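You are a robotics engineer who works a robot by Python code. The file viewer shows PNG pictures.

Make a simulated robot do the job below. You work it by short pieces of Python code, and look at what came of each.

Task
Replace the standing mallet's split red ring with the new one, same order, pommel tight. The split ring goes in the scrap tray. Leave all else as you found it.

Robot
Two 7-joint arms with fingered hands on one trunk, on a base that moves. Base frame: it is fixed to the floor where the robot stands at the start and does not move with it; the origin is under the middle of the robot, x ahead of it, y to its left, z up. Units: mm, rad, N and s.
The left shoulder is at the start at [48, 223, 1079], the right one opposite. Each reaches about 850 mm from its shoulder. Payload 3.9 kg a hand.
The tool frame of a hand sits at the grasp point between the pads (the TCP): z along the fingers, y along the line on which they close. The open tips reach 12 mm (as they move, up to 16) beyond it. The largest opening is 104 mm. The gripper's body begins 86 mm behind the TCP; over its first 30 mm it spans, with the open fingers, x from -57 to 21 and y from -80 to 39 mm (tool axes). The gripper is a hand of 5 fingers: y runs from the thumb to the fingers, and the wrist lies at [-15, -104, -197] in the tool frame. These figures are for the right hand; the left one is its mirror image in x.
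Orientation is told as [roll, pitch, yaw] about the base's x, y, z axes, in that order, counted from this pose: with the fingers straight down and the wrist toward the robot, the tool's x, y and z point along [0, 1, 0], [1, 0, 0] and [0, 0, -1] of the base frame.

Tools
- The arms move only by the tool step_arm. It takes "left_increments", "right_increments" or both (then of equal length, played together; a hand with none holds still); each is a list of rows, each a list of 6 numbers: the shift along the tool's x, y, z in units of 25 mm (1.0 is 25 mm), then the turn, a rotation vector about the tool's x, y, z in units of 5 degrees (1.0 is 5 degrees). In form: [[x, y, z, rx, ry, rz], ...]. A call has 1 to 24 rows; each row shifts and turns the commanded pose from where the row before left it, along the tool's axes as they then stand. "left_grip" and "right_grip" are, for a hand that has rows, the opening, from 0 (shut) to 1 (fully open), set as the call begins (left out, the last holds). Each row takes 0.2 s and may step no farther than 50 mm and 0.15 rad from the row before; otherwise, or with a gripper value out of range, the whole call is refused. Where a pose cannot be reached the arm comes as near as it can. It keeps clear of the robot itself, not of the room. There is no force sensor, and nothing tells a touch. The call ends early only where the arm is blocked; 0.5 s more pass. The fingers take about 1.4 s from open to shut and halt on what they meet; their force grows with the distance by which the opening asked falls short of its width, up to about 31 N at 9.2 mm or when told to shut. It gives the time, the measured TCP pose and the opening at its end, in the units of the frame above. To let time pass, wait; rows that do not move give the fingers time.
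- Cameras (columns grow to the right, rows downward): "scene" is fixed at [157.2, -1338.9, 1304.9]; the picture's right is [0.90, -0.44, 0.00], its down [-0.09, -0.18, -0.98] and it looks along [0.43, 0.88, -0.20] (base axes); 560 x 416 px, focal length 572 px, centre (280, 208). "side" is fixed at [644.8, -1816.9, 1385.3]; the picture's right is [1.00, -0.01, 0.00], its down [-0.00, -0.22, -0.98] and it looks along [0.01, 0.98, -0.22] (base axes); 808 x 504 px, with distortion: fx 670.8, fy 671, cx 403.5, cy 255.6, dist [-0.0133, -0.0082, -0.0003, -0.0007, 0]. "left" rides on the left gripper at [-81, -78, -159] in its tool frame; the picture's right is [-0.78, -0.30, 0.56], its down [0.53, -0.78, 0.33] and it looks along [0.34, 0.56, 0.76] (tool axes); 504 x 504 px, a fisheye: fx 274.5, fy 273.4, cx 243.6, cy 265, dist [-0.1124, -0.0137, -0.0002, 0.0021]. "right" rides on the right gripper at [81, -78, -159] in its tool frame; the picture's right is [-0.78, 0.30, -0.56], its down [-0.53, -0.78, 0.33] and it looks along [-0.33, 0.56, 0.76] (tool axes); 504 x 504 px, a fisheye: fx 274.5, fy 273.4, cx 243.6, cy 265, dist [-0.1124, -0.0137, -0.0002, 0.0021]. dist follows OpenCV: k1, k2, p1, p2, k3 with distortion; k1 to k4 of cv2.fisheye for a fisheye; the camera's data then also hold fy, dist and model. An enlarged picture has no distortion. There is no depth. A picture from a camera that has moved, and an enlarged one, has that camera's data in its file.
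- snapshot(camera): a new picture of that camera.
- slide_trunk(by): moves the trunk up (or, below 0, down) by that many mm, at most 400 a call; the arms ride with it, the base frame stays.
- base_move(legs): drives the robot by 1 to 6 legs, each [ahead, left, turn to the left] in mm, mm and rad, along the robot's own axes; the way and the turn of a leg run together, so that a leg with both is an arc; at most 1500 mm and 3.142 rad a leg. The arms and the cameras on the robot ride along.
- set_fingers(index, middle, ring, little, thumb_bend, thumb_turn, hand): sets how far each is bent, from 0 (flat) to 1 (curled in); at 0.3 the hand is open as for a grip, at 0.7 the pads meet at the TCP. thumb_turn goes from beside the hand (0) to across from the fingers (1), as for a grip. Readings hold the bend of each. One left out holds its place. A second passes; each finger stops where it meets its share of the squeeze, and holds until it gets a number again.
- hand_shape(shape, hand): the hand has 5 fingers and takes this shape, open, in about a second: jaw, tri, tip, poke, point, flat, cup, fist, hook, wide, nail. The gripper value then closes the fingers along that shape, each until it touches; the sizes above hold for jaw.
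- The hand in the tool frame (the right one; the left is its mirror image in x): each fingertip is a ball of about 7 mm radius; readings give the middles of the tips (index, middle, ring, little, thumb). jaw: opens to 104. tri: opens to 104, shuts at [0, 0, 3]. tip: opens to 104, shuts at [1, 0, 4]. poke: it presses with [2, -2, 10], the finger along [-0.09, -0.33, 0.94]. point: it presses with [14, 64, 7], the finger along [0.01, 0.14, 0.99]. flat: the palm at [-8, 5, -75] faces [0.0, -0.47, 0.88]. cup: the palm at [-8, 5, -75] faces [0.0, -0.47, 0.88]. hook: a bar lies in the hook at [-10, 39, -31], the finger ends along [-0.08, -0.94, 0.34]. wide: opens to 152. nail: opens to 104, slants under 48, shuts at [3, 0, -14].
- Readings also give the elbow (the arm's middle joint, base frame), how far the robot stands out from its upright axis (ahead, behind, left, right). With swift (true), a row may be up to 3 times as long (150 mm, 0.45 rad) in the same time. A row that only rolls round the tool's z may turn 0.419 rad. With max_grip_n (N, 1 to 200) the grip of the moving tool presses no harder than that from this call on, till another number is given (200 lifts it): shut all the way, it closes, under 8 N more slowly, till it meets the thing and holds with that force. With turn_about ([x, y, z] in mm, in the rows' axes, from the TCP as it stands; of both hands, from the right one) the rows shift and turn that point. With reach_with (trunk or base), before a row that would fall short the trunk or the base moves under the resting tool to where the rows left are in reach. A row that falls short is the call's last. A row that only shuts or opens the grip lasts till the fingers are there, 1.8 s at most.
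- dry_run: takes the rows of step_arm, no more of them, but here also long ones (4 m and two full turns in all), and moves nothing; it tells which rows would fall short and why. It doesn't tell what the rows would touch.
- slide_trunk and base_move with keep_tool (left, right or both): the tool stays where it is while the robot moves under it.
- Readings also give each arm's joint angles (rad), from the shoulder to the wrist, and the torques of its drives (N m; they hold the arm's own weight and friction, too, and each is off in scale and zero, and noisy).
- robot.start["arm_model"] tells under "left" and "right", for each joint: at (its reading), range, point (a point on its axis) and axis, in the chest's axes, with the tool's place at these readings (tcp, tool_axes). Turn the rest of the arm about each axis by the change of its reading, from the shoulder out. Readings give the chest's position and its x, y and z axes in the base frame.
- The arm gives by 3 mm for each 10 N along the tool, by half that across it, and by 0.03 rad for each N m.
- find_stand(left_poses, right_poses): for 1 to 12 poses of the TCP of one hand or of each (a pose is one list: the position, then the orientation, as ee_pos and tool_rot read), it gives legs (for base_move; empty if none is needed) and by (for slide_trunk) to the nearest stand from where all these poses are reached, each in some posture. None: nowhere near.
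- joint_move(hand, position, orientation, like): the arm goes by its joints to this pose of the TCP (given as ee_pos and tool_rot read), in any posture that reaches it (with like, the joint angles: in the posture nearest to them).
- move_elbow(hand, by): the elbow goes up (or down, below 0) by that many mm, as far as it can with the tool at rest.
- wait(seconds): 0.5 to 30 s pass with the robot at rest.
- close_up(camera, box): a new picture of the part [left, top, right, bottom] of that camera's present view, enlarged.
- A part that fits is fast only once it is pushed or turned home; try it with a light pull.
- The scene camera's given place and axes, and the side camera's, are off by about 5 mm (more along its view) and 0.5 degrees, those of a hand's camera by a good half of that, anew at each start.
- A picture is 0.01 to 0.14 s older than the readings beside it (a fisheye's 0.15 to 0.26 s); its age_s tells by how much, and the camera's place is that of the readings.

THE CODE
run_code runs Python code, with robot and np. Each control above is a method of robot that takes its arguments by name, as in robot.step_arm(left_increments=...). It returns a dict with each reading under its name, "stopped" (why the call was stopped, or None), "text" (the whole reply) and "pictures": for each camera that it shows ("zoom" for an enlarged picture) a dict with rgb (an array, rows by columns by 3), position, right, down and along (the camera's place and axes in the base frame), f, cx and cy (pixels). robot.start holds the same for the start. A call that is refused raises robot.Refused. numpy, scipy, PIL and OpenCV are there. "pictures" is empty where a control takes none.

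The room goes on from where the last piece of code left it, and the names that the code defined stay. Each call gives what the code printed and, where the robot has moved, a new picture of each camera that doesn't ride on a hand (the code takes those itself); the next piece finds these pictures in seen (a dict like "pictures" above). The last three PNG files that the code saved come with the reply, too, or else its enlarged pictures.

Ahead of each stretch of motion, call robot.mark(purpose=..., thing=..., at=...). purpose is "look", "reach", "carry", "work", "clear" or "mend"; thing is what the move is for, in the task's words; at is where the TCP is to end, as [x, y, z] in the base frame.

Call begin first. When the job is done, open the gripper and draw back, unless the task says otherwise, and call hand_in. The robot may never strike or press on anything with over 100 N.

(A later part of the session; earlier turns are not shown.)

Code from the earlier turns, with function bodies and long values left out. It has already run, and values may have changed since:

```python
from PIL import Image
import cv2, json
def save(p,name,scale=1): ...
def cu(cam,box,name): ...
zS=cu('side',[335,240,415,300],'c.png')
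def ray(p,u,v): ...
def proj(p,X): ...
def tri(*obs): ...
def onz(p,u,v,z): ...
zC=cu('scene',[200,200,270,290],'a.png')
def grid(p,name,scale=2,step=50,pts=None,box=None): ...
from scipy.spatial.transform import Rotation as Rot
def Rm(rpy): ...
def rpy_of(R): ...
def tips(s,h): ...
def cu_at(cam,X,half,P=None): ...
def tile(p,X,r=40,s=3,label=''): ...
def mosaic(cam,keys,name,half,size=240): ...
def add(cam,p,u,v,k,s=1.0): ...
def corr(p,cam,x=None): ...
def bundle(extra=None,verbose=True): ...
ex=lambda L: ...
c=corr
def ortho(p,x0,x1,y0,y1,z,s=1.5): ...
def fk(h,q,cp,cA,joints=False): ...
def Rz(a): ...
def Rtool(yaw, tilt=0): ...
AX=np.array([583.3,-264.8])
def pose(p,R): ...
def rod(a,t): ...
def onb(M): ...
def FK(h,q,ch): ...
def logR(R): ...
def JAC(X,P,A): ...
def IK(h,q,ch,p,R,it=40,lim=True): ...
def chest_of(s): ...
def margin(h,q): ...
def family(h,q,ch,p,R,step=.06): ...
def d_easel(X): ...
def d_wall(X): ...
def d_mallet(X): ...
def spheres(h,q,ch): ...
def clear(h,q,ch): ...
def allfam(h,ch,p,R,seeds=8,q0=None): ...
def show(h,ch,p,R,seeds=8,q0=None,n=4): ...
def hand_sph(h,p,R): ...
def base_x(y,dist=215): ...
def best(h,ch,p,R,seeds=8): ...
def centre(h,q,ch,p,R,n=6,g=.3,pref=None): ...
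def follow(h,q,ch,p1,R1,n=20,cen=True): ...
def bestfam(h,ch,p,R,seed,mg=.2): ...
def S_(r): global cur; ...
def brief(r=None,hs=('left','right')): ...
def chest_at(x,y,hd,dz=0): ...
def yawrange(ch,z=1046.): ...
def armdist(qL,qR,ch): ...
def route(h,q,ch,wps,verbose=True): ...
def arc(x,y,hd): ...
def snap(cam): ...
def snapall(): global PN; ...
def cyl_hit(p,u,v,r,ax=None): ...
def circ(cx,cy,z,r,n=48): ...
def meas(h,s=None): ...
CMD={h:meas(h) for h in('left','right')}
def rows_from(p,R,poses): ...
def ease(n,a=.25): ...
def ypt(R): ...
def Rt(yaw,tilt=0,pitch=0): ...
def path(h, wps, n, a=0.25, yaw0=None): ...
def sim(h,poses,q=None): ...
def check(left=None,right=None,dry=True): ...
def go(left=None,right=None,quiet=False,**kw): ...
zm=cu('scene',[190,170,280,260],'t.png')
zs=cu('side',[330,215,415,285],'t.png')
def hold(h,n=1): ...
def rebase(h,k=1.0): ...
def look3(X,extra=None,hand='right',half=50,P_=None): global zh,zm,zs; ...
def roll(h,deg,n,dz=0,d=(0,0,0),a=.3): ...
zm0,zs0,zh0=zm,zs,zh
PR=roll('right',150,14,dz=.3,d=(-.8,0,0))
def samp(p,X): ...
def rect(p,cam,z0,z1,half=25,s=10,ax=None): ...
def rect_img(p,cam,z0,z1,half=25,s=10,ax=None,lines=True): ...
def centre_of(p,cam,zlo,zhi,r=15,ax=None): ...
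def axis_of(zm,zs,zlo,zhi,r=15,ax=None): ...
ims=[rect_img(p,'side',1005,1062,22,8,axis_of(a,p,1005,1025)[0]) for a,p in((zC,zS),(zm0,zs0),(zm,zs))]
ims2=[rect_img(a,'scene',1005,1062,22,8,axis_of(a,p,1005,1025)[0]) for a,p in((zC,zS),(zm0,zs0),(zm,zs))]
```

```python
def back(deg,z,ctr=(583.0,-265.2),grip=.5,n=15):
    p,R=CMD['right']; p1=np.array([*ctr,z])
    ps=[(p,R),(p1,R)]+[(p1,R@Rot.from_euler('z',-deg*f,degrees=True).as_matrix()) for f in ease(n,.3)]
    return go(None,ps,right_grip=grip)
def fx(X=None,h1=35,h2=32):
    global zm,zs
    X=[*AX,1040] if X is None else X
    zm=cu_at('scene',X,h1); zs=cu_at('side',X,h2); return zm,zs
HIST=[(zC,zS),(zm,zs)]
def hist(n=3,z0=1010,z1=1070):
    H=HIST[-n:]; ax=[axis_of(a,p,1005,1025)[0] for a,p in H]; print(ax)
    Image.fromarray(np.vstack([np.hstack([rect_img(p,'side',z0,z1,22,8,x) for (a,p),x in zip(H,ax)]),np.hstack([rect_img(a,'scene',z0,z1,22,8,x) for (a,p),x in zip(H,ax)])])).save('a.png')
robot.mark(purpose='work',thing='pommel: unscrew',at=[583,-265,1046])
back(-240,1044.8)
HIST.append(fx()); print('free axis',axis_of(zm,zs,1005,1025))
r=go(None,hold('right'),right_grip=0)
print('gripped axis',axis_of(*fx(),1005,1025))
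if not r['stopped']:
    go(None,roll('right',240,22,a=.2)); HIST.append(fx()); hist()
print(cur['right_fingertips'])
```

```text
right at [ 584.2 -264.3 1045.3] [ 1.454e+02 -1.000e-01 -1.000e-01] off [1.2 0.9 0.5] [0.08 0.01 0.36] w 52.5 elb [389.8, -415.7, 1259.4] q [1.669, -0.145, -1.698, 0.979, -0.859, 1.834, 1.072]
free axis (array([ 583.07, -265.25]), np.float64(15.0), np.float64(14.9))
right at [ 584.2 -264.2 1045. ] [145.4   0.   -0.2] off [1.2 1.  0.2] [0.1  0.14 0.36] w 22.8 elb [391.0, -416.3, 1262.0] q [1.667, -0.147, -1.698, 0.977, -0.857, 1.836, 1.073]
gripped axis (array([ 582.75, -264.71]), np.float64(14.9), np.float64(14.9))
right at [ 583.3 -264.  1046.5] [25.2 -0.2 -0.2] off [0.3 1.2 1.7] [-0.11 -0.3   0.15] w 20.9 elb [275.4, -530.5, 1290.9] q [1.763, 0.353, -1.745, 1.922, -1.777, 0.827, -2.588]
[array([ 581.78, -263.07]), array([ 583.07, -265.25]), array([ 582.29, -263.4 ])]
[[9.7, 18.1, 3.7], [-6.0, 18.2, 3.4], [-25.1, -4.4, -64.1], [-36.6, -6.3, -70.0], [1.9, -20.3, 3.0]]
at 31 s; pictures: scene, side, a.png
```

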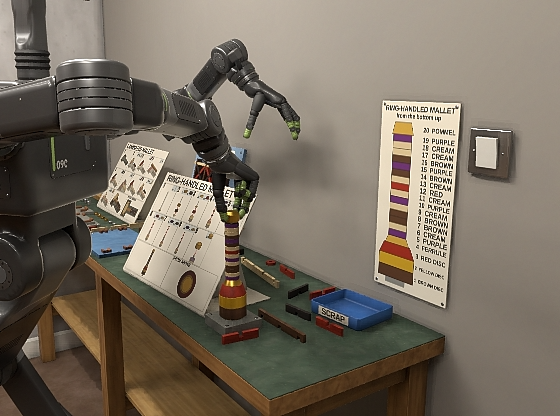

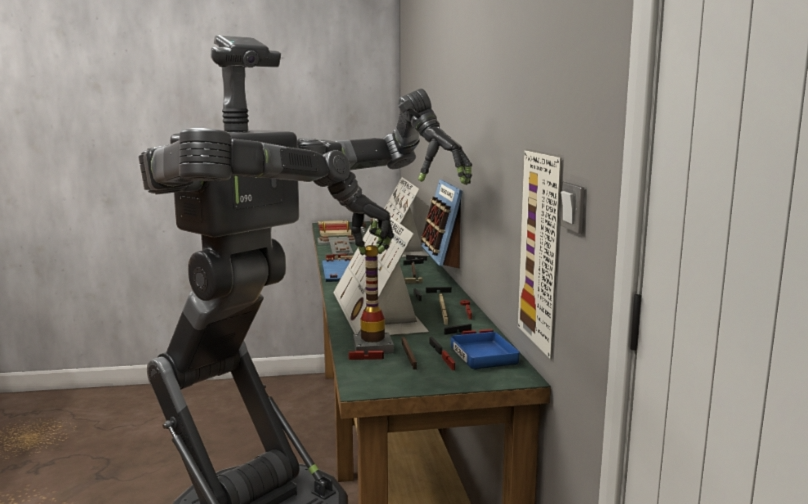

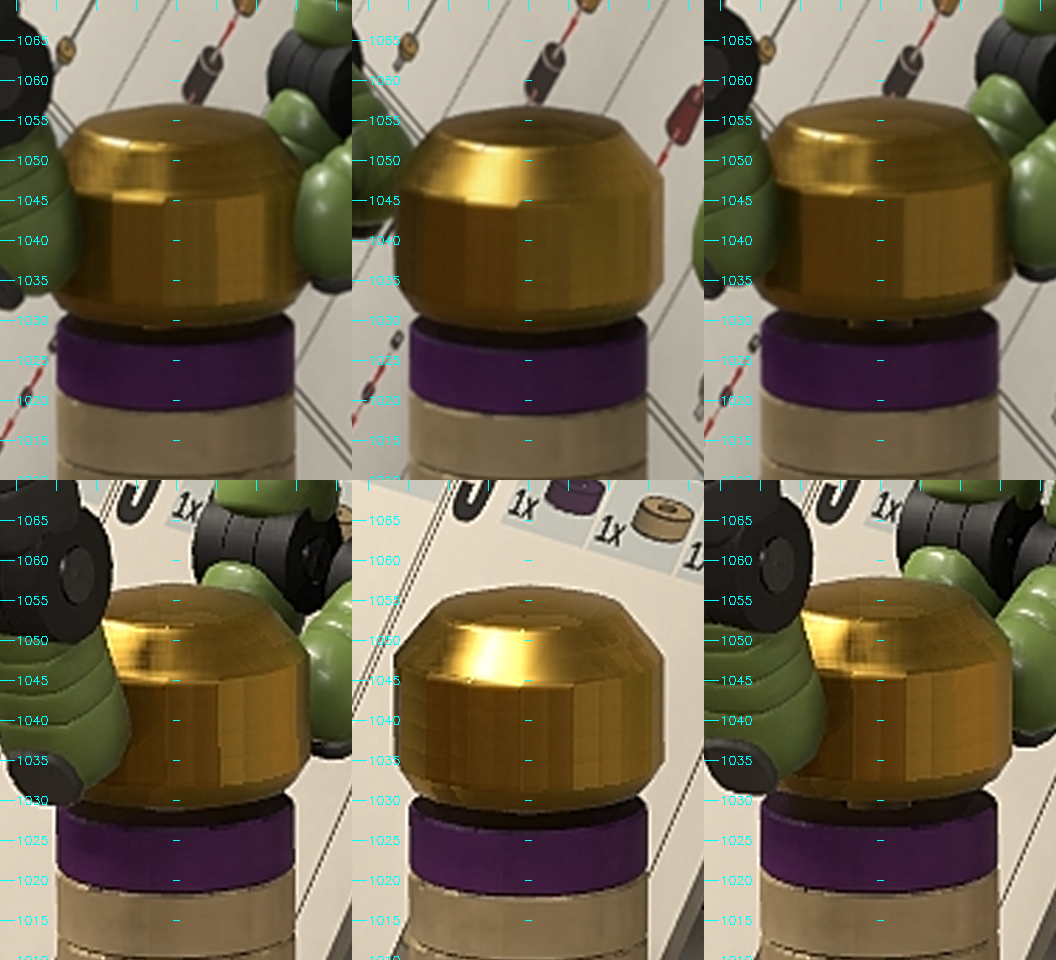

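```python
def roll(h,deg,n,dz0=0,dz1=0,a=.2):
    p,R=CMD[h]; out=[]; e=ease(n,a)
    for i,f in enumerate(e):
        if i<2: p=p+[0,0,dz0/2]
        if i>=n-2: p=p+[0,0,dz1/2]
        out.append((p,R@Rot.from_euler('z',-deg*f,degrees=True).as_matrix()))
    return out
def top_h(zm,zs):
    ax=axis_of(zm,zs,1005,1025)[0]; out=[]
    im,us,z_,rt=rect(zs,'side',1012,1085,4,10,ax); f=im.astype(float).mean(1)
    gold=(f[:,0]-f[:,2])/(f[:,0]+f[:,2]+1); i=np.argmax((gold>.3)&(np.roll(gold,-15)>.3)&(z_<1085))
    g=np.linalg.norm(np.gradient(f,axis=0),axis=1); m=(z_>1015)&(z_<1022.5)
    return round(z_[i],1),round(z_[m][np.argmax(g[m])],1),round(z_[i]-z_[m][np.argmax(g[m])],1)
print([top_h(*x) for x in HIST])
TURN=390
def unscrew(z):
    global TURN
    back(-240,z,ctr=(582.6,-266.0)); 
    r=go(None,hold('right'),right_grip=0,quiet=True)
    r=go(None,roll('right',240,22,1.0,1.0)); TURN+=240; HIST.append(fx()); print('turned',TURN,top_h(zm,zs))
unscrew(1045.5); hist()
```

```text
[(np.float64(1055.6), np.float64(1018.0), np.float64(37.6)), (np.float64(1056.3), np.float64(1018.5), np.float64(37.8)), (np.float64(1085.0), np.float64(1018.1), np.float64(66.9)), (np.float64(1057.1), np.float64(1018.5), np.float64(38.6))]
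right at [ 583.4 -267.1 1046.3] [ 1.452e+02  2.000e-01 -1.000e-01] off [ 0.8 -1.1  0.8] [-0.11  0.15  0.19] w 51.6 elb [390.5, -417.4, 1261.8] q [1.663, -0.147, -1.696, 0.977, -0.866, 1.84, 1.075]
right at [ 581.3 -265.3 1047.4] [25.2 -0.1 -0.3] off [-1.3  0.7 -0.1] [ 0.02 -0.31  0.15] w 22.0 elb [276.4, -532.5, 1288.4] q [1.758, 0.358, -1.74, 1.923, -1.773, 0.829, -2.597]
turned 630 (np.float64(1058.1), np.float64(1018.2), np.float64(39.9))
[array([ 583.07, -265.25]), array([ 582.29, -263.4 ]), array([ 584.  , -268.59])]
at 42 s; pictures: scene, side, a.png
```

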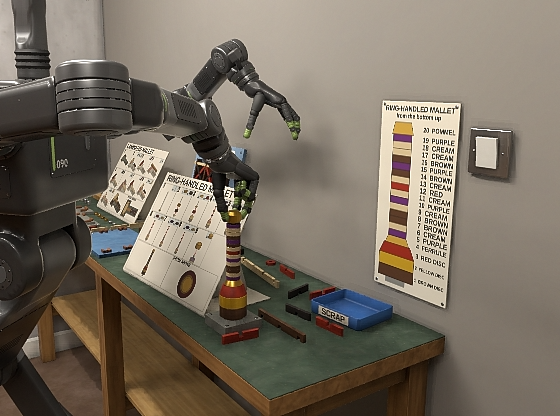

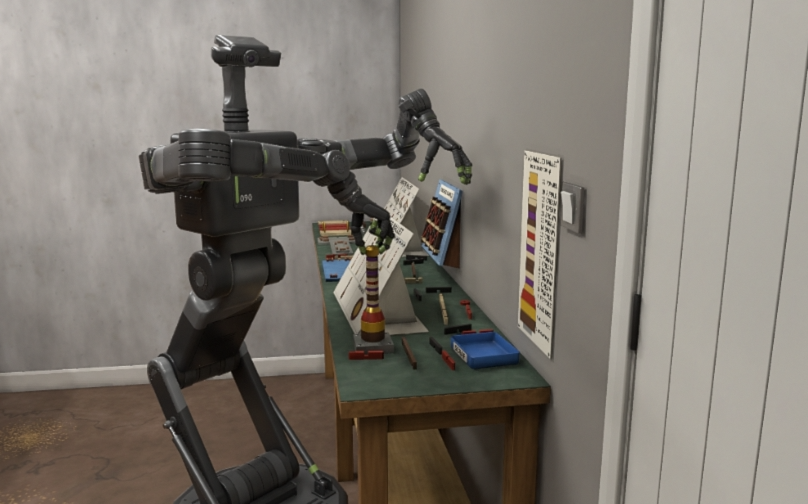

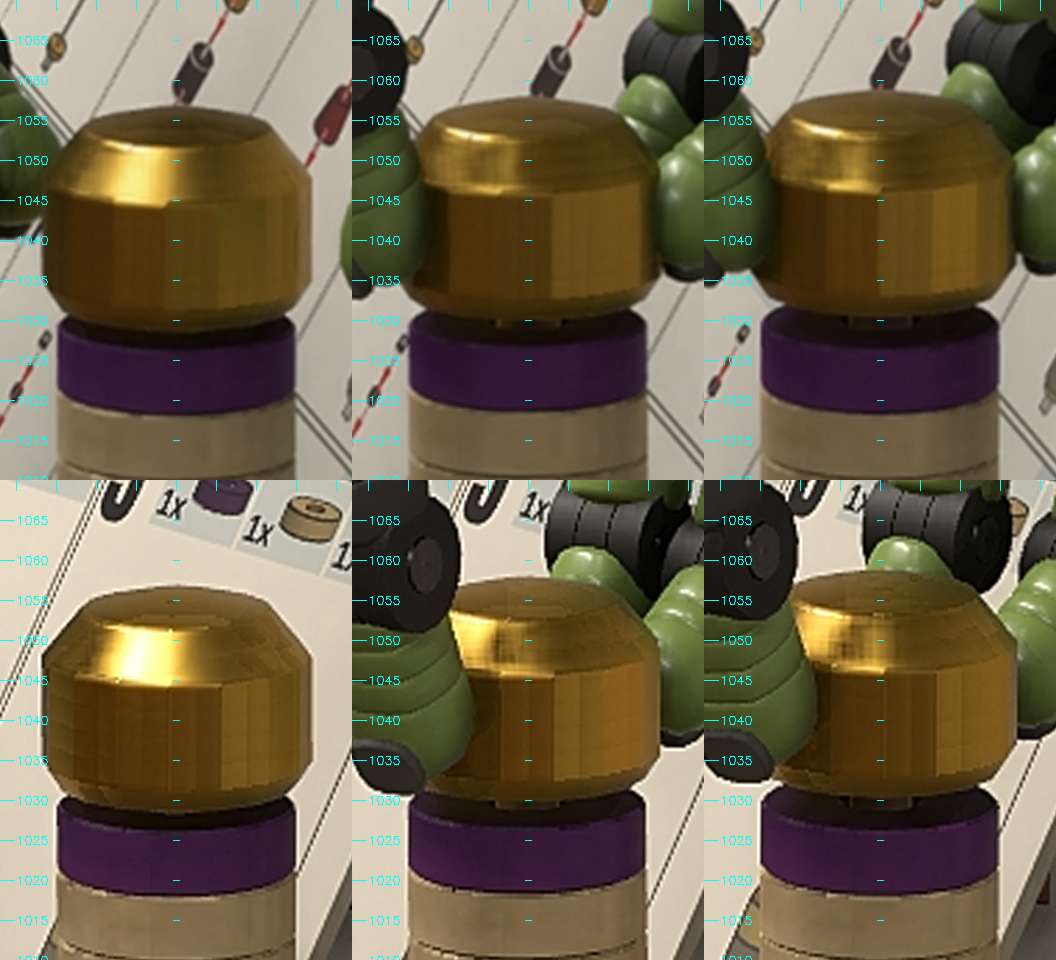

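```python
snapall(); zh=cu_at('right',[*AX,1040],50,PN); grid(zh,'a.png',1.5,0,proj(c(zh,'right'),np.vstack([tips(cur,'right'),circ(*AX,1049.5,17)])))
zf=cu_at('scene',[*AX,850],45); grid(zf,'b.png',2,0)
print(cur['right_fingertips'],cur['right_joint torques'])
for zlo,zhi,r_ in[(1005,1025,15),(950,970,15),(915,935,15)]:
    a=cu_at('scene',[*AX,zlo],35); b=cu_at('side',[*AX,zlo],32); print(zlo,axis_of(a,b,zlo,zhi,r_))
```

```text
[[9.0, 16.7, 2.8], [-8.6, 20.0, 4.8], [-24.4, -4.4, -66.2], [-37.5, -5.8, -70.8], [-1.5, -20.5, 1.9]] [16.1, 1.24, 8.73, -1.66, -0.26, -0.63, -0.03]
1005 (array([ 583.99, -268.34]), np.float64(15.0), np.float64(14.9))
950 (array([ 583.77, -267.82]), np.float64(15.0), np.float64(14.9))
915 (array([ 583.63, -266.81]), np.float64(14.9), np.float64(14.9))
at 42 s; pictures: a.png, b.png
```

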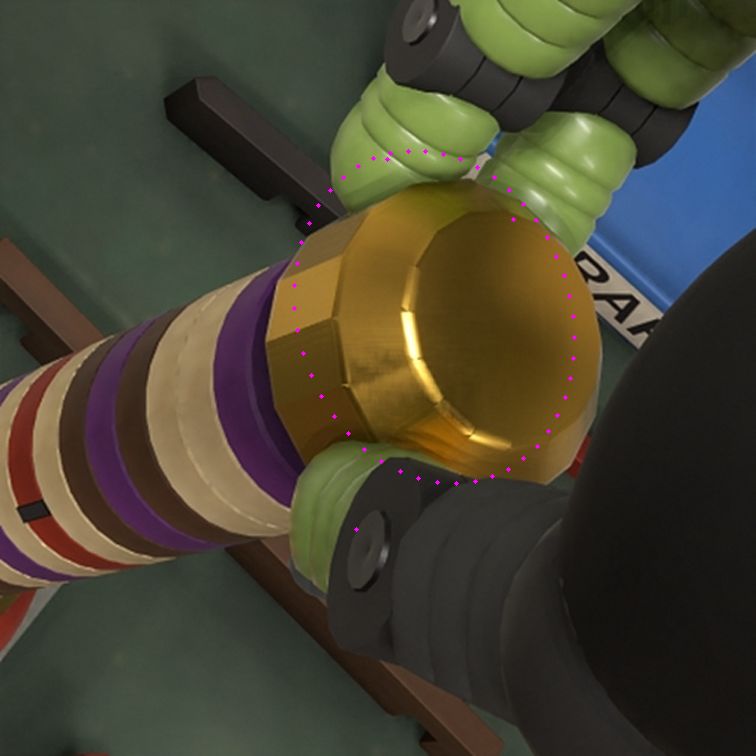

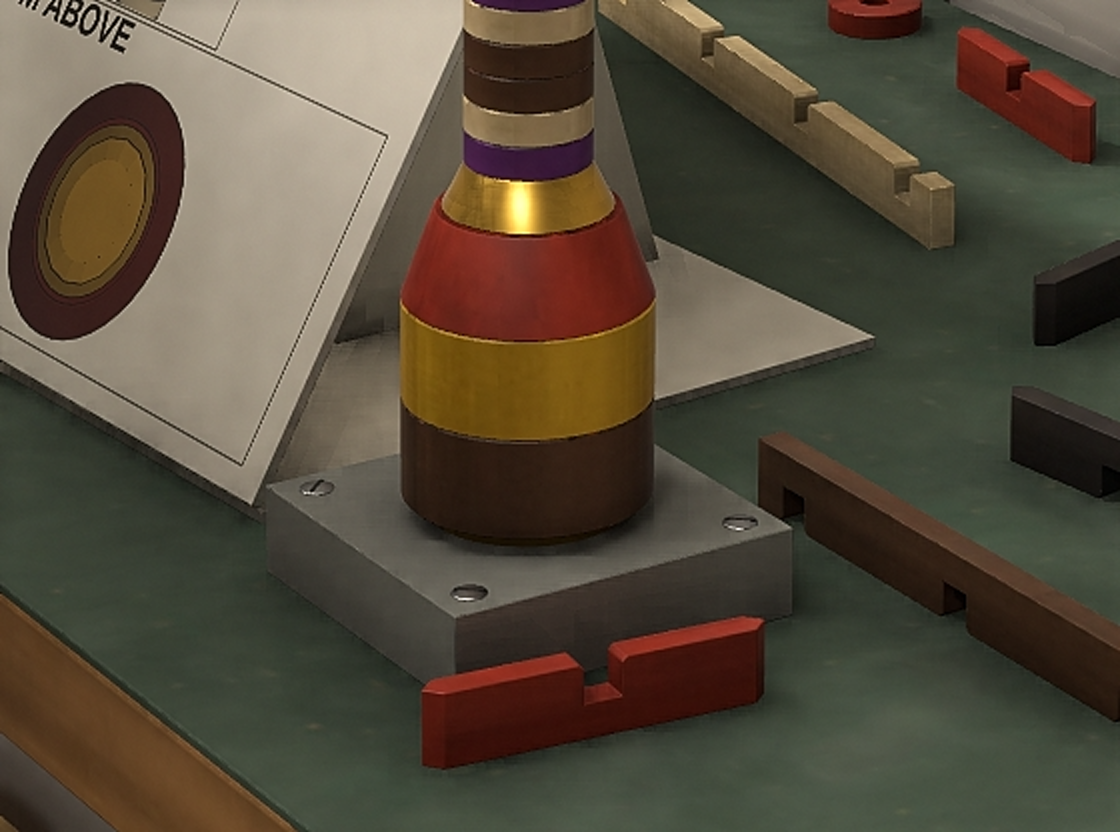

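```python
def unscrew(z,ctr=(582.8,-265.3)):
    global TURN
    back(-240,z,ctr=ctr); print('free',axis_of(*fx(),1005,1025)[0])
    r=go(None,hold('right'),right_grip=0,quiet=True)
    r=go(None,roll('right',240,22,1.0,1.3)); TURN+=240; HIST.append(fx()); print('turned',TURN,top_h(zm,zs))
unscrew(1046.2); hist()
```

```text
right at [ 584.1 -265.5 1045.9] [ 1.452e+02  0.000e+00 -1.000e-01] off [ 1.3 -0.2 -0.3] [0.03 0.05 0.24] w 52.2 elb [394.4, -416.1, 1261.6] q [1.658, -0.147, -1.695, 0.974, -0.867, 1.836, 1.07]
free [ 583.28 -265.53]
right at [ 583.3 -266.2 1046.9] [25.5 -0.2 -0.2] off [ 0.5 -0.9 -1.6] [-0.13 -0.25  0.5 ] w 19.8 elb [274.4, -531.9, 1290.4] q [1.761, 0.356, -1.733, 1.922, -1.766, 0.836, -2.602]
turned 870 (np.float64(1058.9), np.float64(1018.6), np.float64(40.3))
[array([ 582.29, -263.4 ]), array([ 584.  , -268.59]), array([ 581.4, -263.5])]
at 54 s; pictures: scene, side, a.png
```

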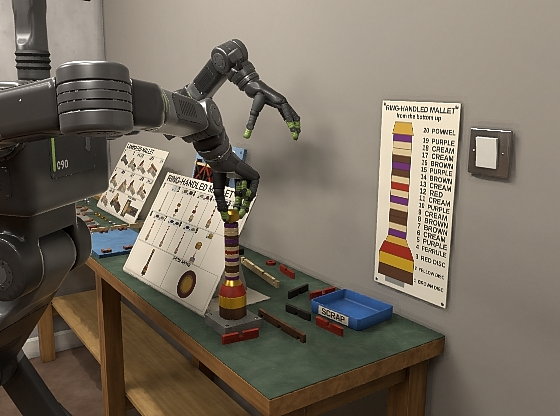

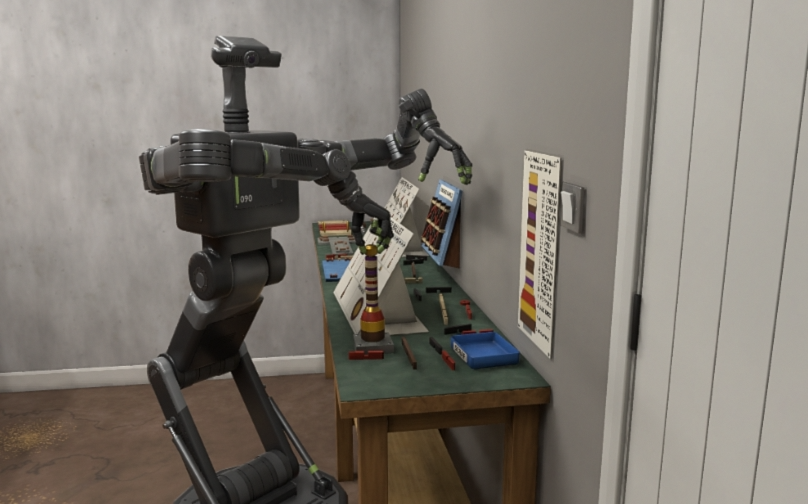

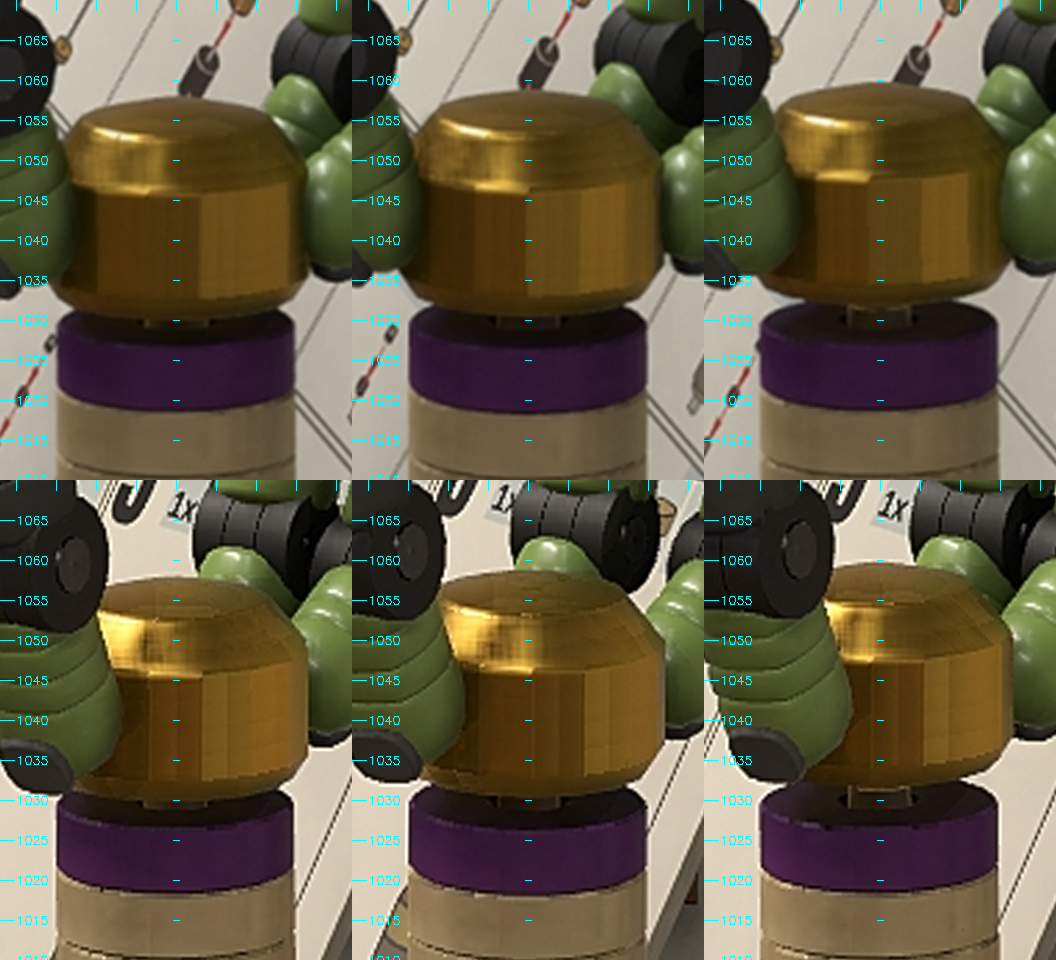

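```python
unscrew(1047.0); hist()
```

```text
right at [ 583.5 -265.8 1046.7] [145.2   0.   -0.2] off [ 0.7 -0.5 -0.3] [0.1  0.14 0.19] w 52.0 elb [393.6, -412.5, 1264.7] q [1.67, -0.147, -1.707, 0.976, -0.85, 1.834, 1.068]
free [ 583.07 -265.25]
right at [ 582.8 -264.4 1049.1] [25.1 -0.1  0.1] off [ 0.   0.9 -0.2] [-0.1   0.08  0.1 ] w 19.5 elb [278.0, -532.1, 1289.8] q [1.765, 0.351, -1.747, 1.915, -1.761, 0.826, -2.599]
turned 1110 (np.float64(1059.4), np.float64(1018.1), np.float64(41.3))
[array([ 584.  , -268.59]), array([ 581.4, -263.5]), array([ 582.78, -265.44])]
at 65 s; pictures: scene, side, a.png
```

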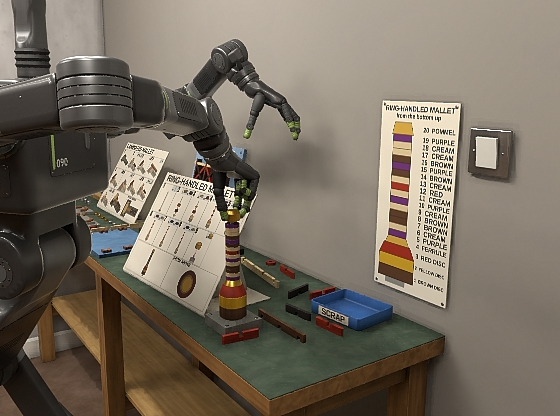

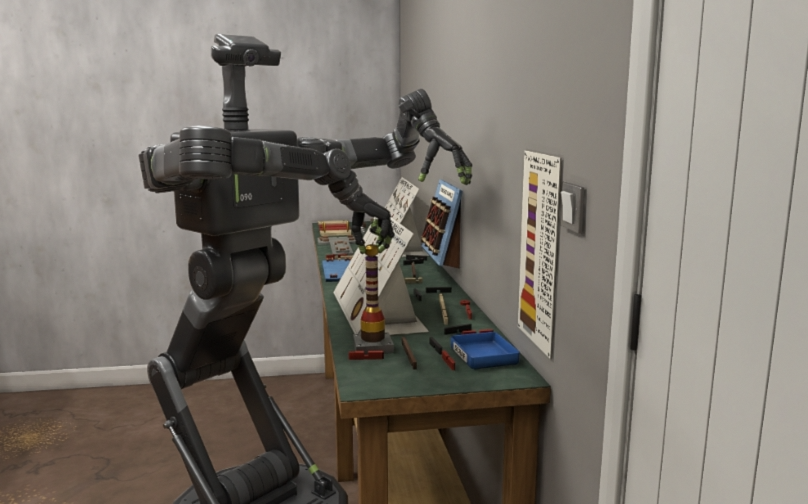

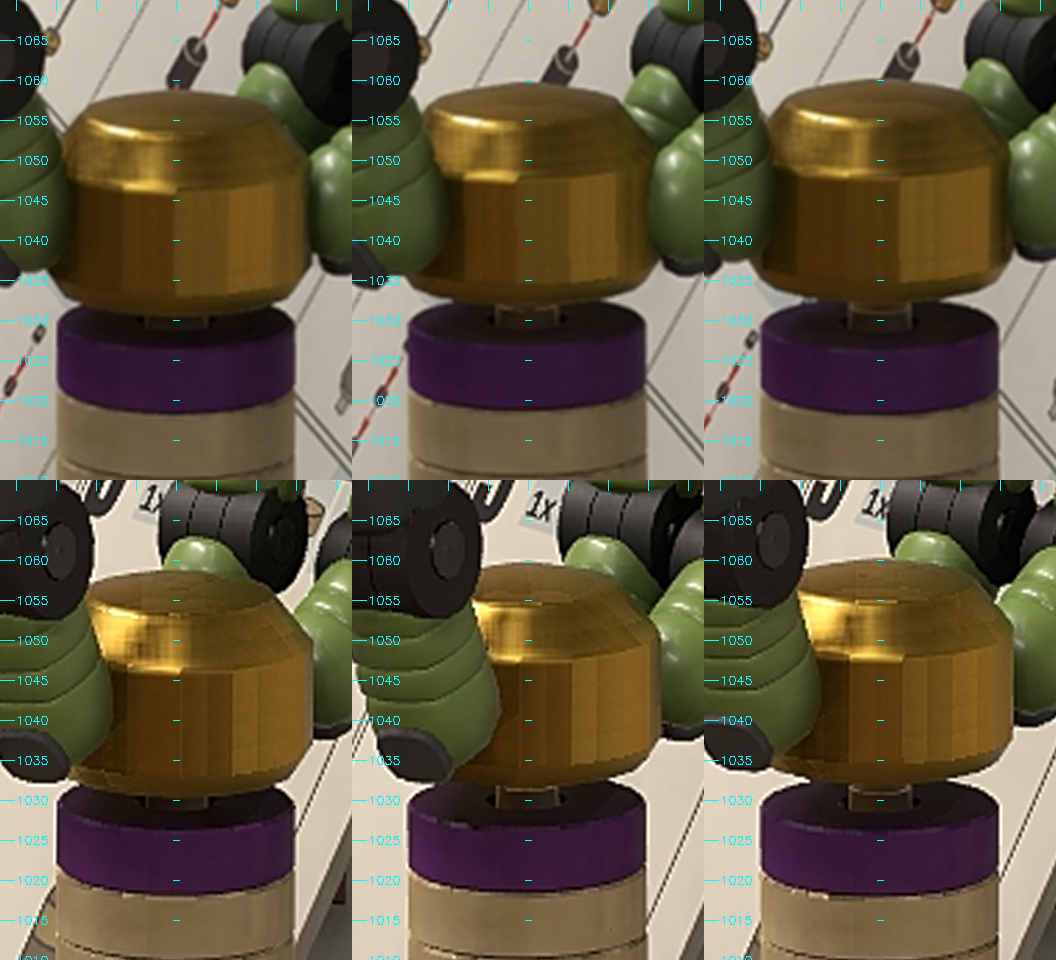

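```python
p,R=CMD['right']; print(cur['right_joint torques'])
go(None,[(p+[0,0,1.5],R),(p+[0,0,3],R)]); HIST.append(fx()); print(top_h(zm,zs),cur['right_joint torques']); hist()
```

```text
[15.53, 1.09, 8.35, -1.46, -0.2, -0.69, -0.08]
right at [ 583.5 -265.3 1050.2] [25.   0.1  0.1] off [ 0.7  0.  -2.1] [ 0.    0.13 -0.02] w 19.4 elb [276.5, -533.0, 1296.7] q [1.766, 0.354, -1.744, 1.916, -1.758, 0.829, -2.599]
(np.float64(1060.4), np.float64(1019.1), np.float64(41.3)) [18.36, 1.21, 10.59, -1.52, -0.51, -1.24, 0.06]
[array([ 581.4, -263.5]), array([ 582.78, -265.44]), array([ 582.69, -265.92])]
at 66 s; pictures: scene, side, a.png
```

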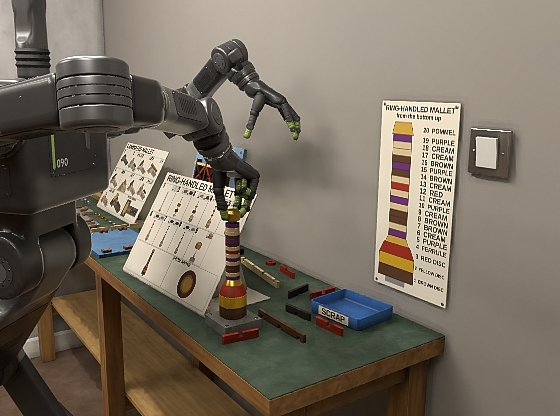

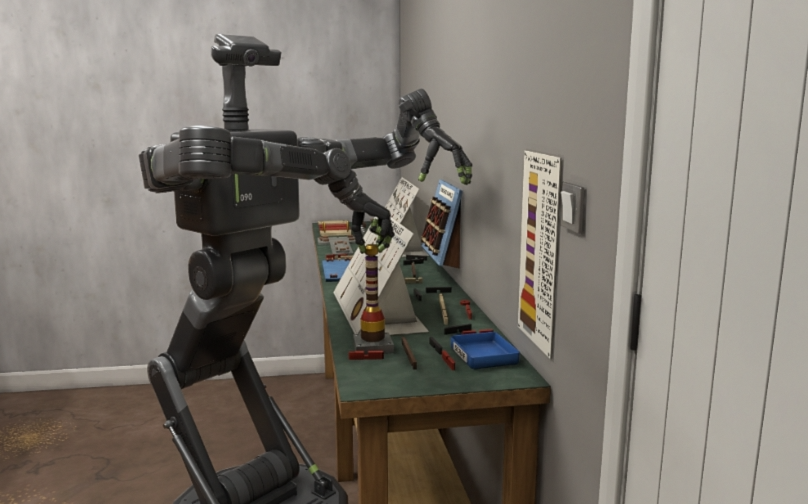

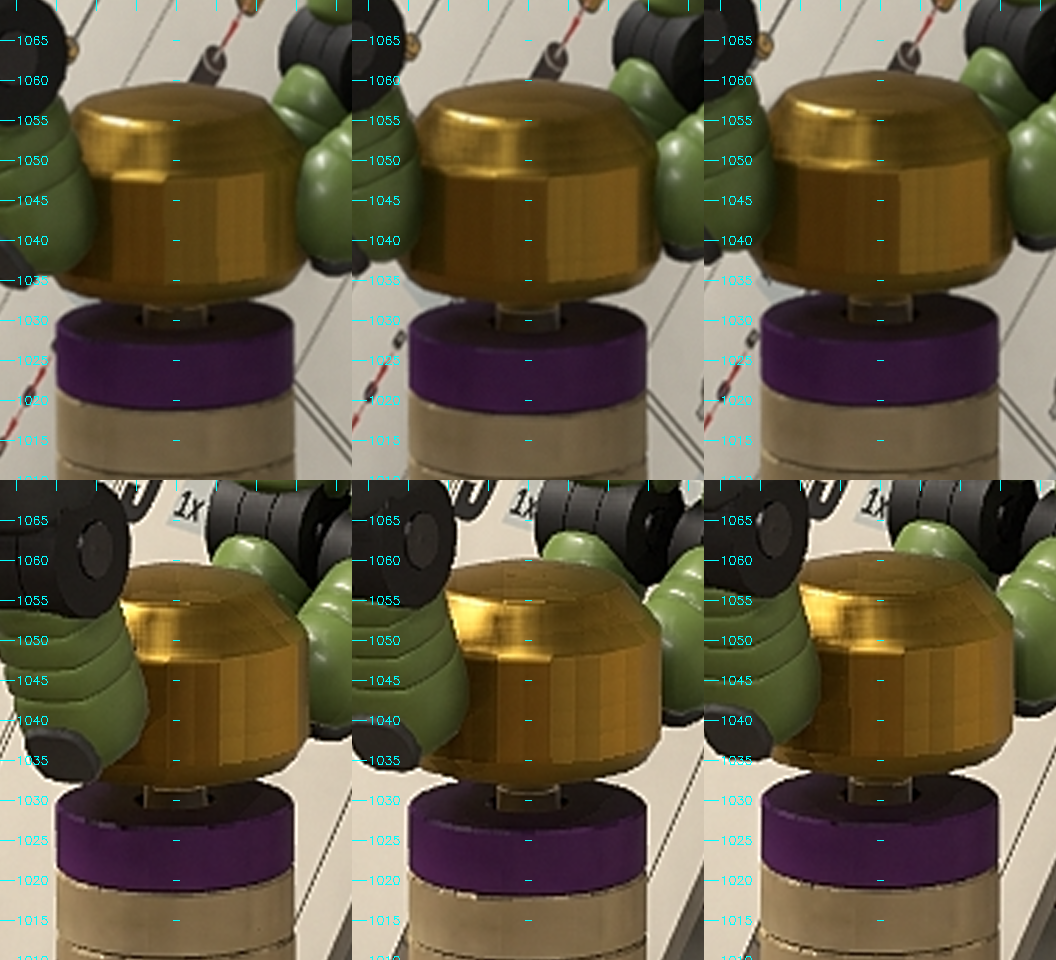

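```python
p,R=CMD['right']; go(None,[(p-[0,0,2],R),(p-[0,0,4],R)],quiet=True)
unscrew(1047.8); print(cur['right_joint torques']); hist()
```

```text
right at [ 583.7 -264.8 1048.8] [145.2   0.2  -0.2] off [0.9 0.5 1. ] [-0.04  0.24  0.25] w 52.4 elb [392.4, -417.4, 1266.6] q [1.672, -0.148, -1.707, 0.974, -0.852, 1.834, 1.07]
free [ 583.17 -265.27]
right at [ 583.9 -265.3 1047.8] [25.2 -0.2 -0.4] off [ 1.1  0.  -2.3] [-0.04 -0.46  0.15] w 20.9 elb [277.6, -532.7, 1293.9] q [1.773, 0.356, -1.747, 1.923, -1.765, 0.82, -2.595]
turned 1350 (np.float64(1060.2), np.float64(1018.1), np.float64(42.1))
[16.82, 1.13, 9.72, -1.93, -0.3, -1.09, -0.03]
[array([ 582.78, -265.44]), array([ 582.69, -265.92]), array([ 583.27, -265.28])]
at 79 s; pictures: scene, side, a.png
```

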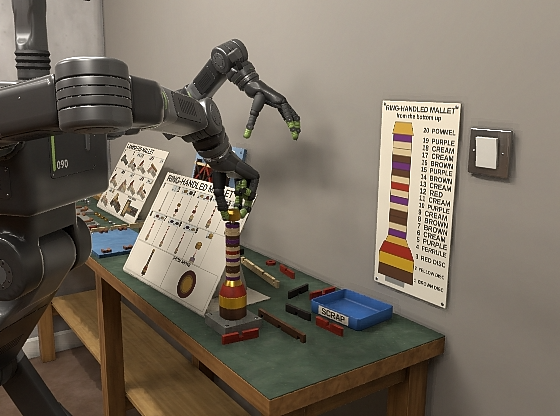

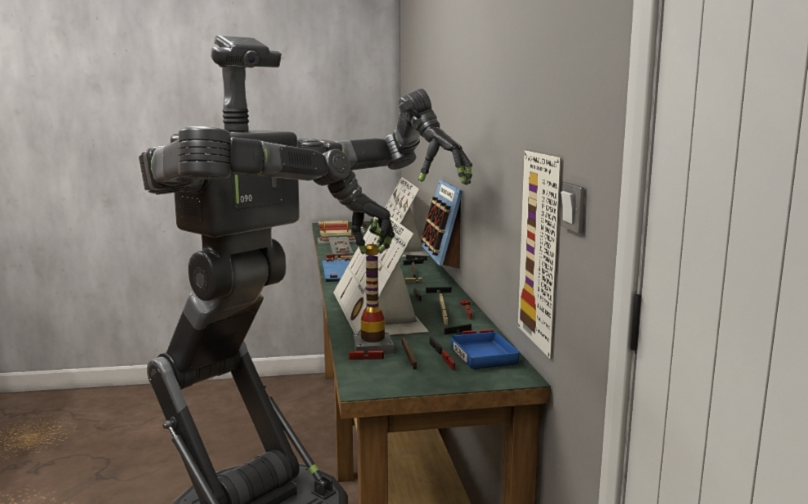

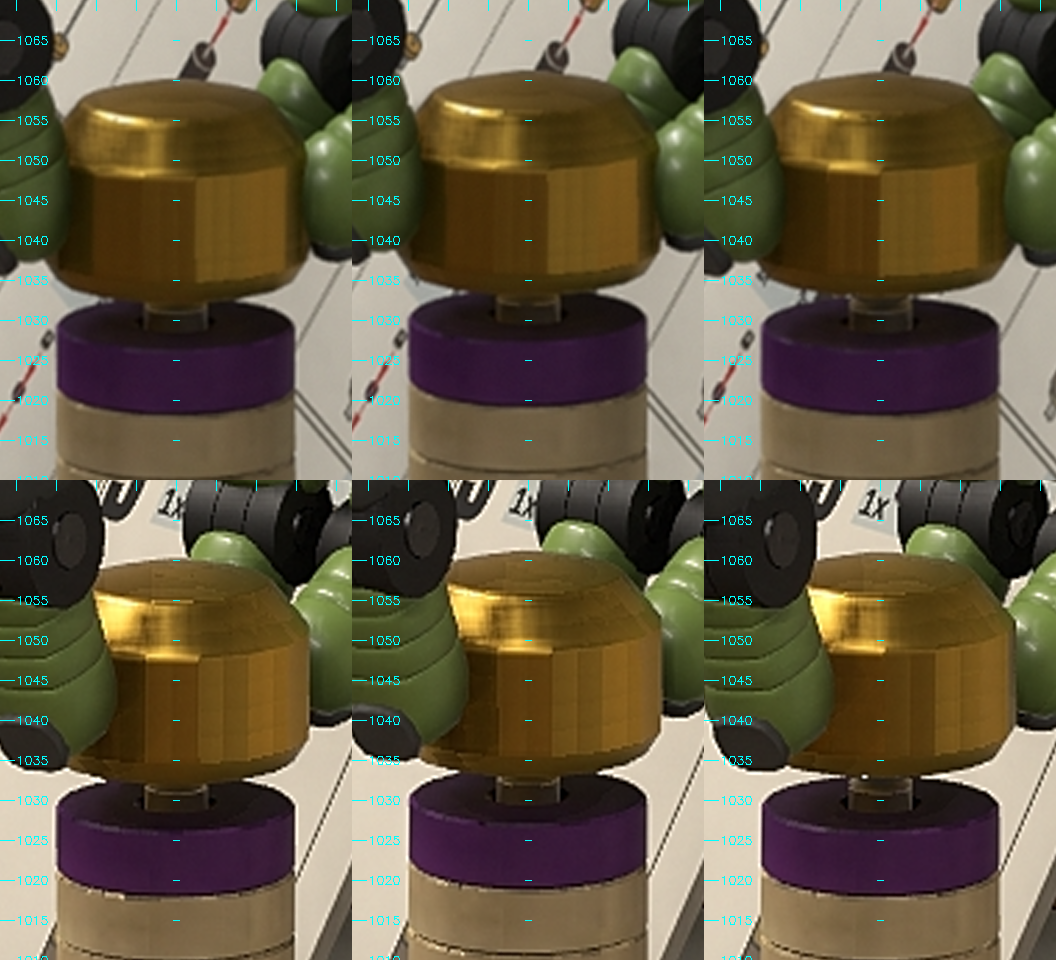

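```python
for k in range(2):
    unscrew(1043.3+1.25*TURN/360); g=top_h(zm,zs)[2]; ex=37.45+1.25*TURN/360
    print('gap',g,'expected',round(ex,1),cur['right_joint torques'])
    if abs(g-ex)>.7 or cur['stopped']: break
hist()
```

```text
right at [ 583.1 -264.  1048.8] [ 1.453e+02 -1.000e-01 -2.000e-01] off [0.3 1.3 0.8] [0.22 0.12 0.3 ] w 52.1 elb [388.6, -412.9, 1263.7] q [1.676, -0.145, -1.709, 0.983, -0.843, 1.831, 1.07]
free [ 583.17 -265.27]
right at [ 583.1 -265.2 1051.3] [25.4 -0.3 -0.1] off [0.3 0.1 1. ] [-0.26 -0.25  0.44] w 17.6 elb [275.3, -532.9, 1292.0] q [1.765, 0.354, -1.738, 1.916, -1.759, 0.833, -2.609]
turned 1590 (np.float64(1062.9), np.float64(1018.3), np.float64(44.6))
gap 44.6 expected 43.0 [15.24, 0.75, 8.23, -1.25, -0.16, -0.81, -0.03]
[array([ 582.69, -265.92]), array([ 583.27, -265.28]), array([ 582.55, -264.92])]
at 90 s; pictures: scene, side, a.png
```

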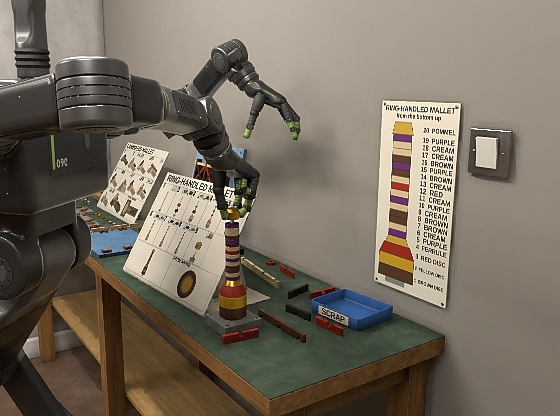

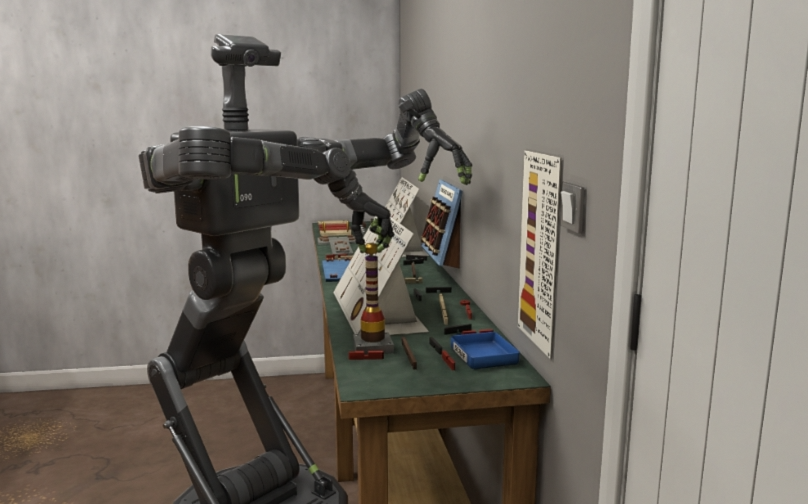

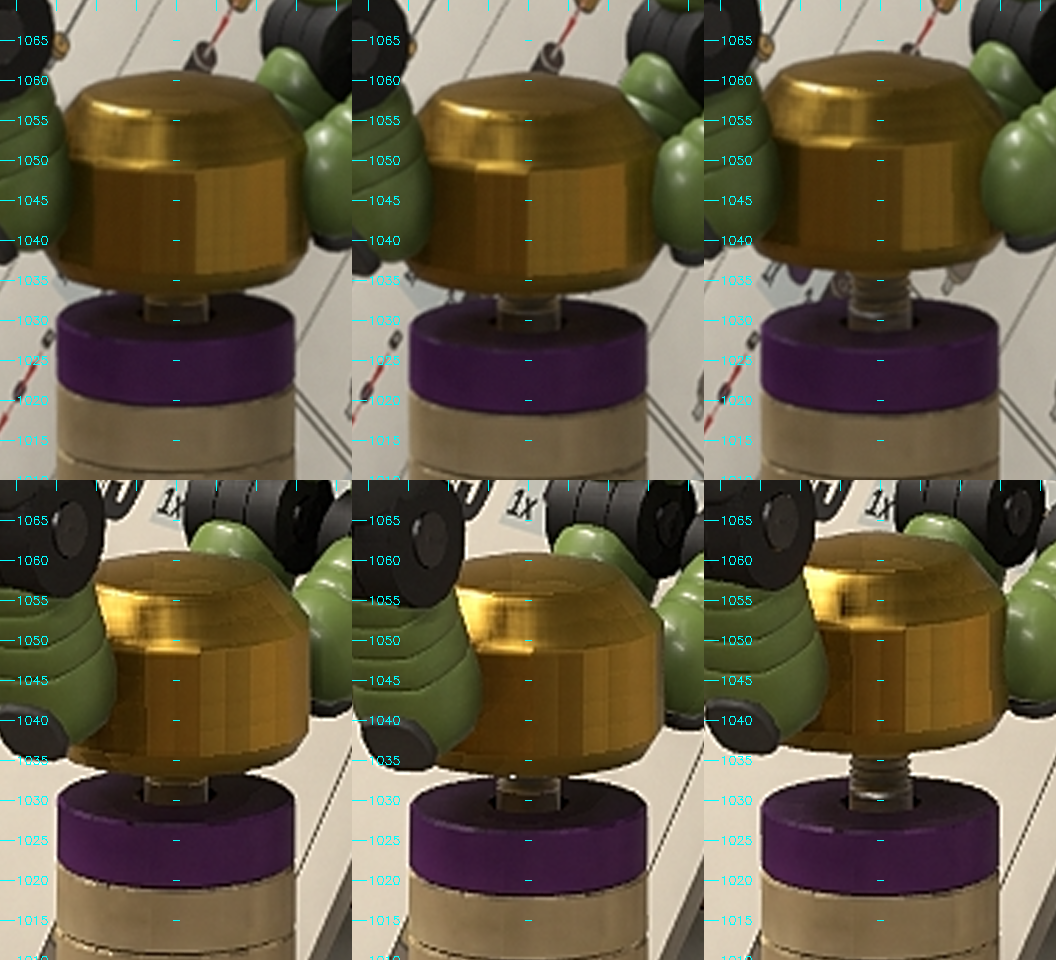

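```python
robot.mark(purpose='carry',thing='pommel',at=[610,-470,816])
p,R=CMD['right']; go(None,[(p+[0,0,z_],R) for z_ in(1.5,4,7)]); HIST.append(fx()); print(top_h(zm,zs),cur['right_joint torques'],cur['right_fingertips']); hist(2,1010,1080)
snapall(); zh=cu_at('right',[*AX,1050],50,PN); grid(zh,'b.png',1.5,0,proj(c(zh,'right'),tips(cur,'right')))
```

```text
right at [ 582.6 -264.8 1058.8] [25.4 -0.2 -0.1] off [-0.2  0.5  1.5] [-0.18 -0.15  0.44] w 17.9 elb [278.5, -531.5, 1295.5] q [1.777, 0.356, -1.728, 1.918, -1.74, 0.841, -2.613]
(np.float64(1069.6), np.float64(1018.1), np.float64(51.5)) [15.92, 1.03, 8.16, -1.51, -0.24, -0.66, -0.05] [[8.7, 17.7, 3.9], [-12.3, 13.4, 2.7], [-24.5, -3.2, -66.0], [-36.9, -5.4, -70.3], [0.9, -20.4, 3.3]]
[array([ 582.55, -264.92]), array([ 583.17, -265.27])]
at 91 s; pictures: scene, side, a.png, b.png
```

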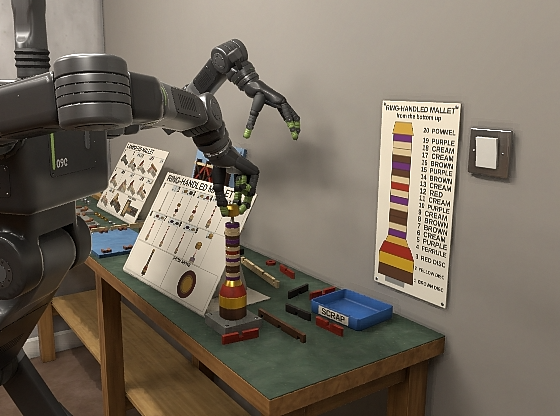

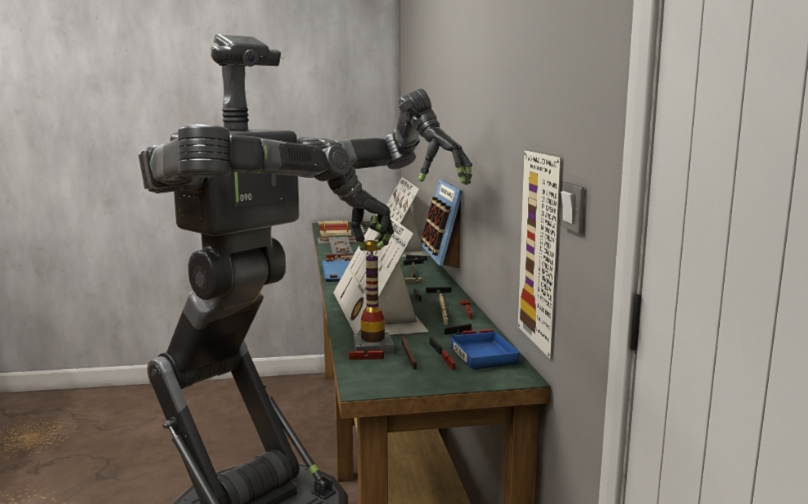

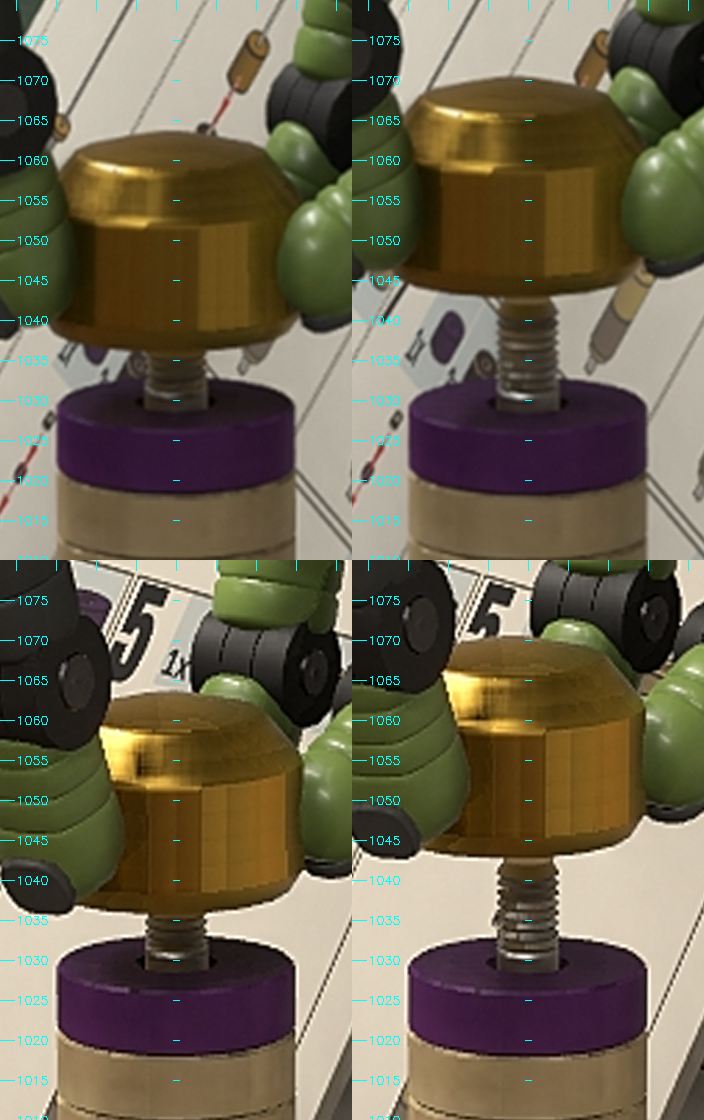

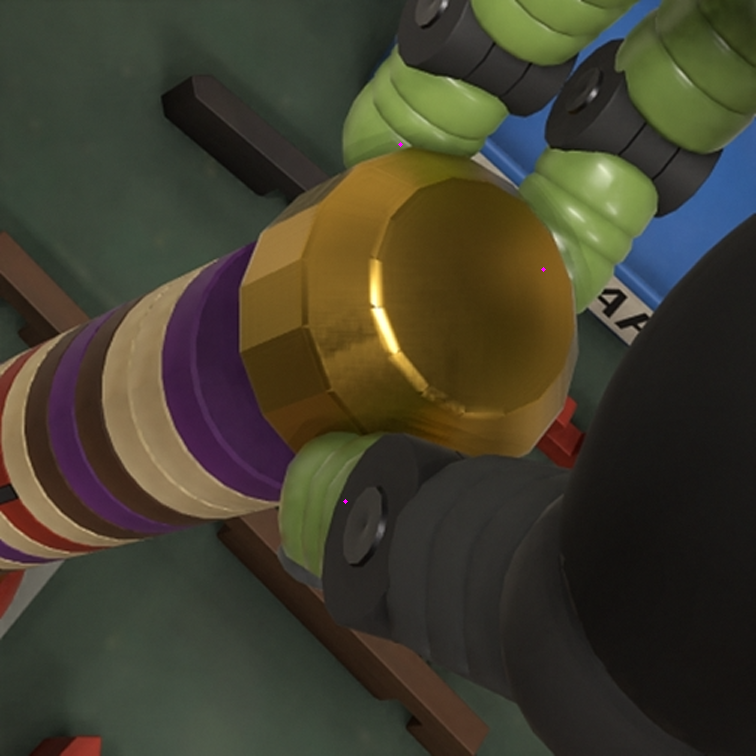

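```python
PR=path('right',[(583,-266,1072,25,0),(590,-330,1070,15,0),(612,-450,930,-5,0),(615,-465,822,-10,0)],20)
check(None,PR,False)
go(None,PR,max_grip_n=14,right_grip=0); print(cur['right_fingertips'])
snapall(); X=[615,-465,815]
zm=cu_at('scene',X,35); zs=cu_at('side',X,32)
ax=axis_of(zm,zs,815,822,16.8,ax=X[:2])[0]; print(ax)
Image.fromarray(np.hstack([rect_img(zs,'side',790,850,35,8,X[:2]),rect_img(zm,'scene',790,850,35,8,X[:2])])).save('a.png')
```

```text
right err 0.000 mg 0.37 [ 1.32  0.44 -1.9   1.42 -2.32  0.61 -2.22] elb [ 251. -539. 1157.] {'easel': 124, 'wall': 304, 'mallet': 68} step 27.9 mm 0.077 rad
arm distance 215
right at [ 617.  -465.3  823. ] [-9.6 -0.2  0. ] off [ 2.  -0.3  1. ] [-0.17  0.03  0.37] w 20.8 elb [248.7, -540.8, 1157.3] q [1.323, 0.429, -1.89, 1.421, -2.314, 0.623, -2.231]
[[8.0, 18.4, 5.0], [-9.3, 16.9, 3.3], [-24.5, -3.2, -66.0], [-36.9, -5.4, -70.3], [-0.5, -21.8, 3.5]]
[ 614.65 -460.39]
at 96 s; pictures: scene, side, a.png
```

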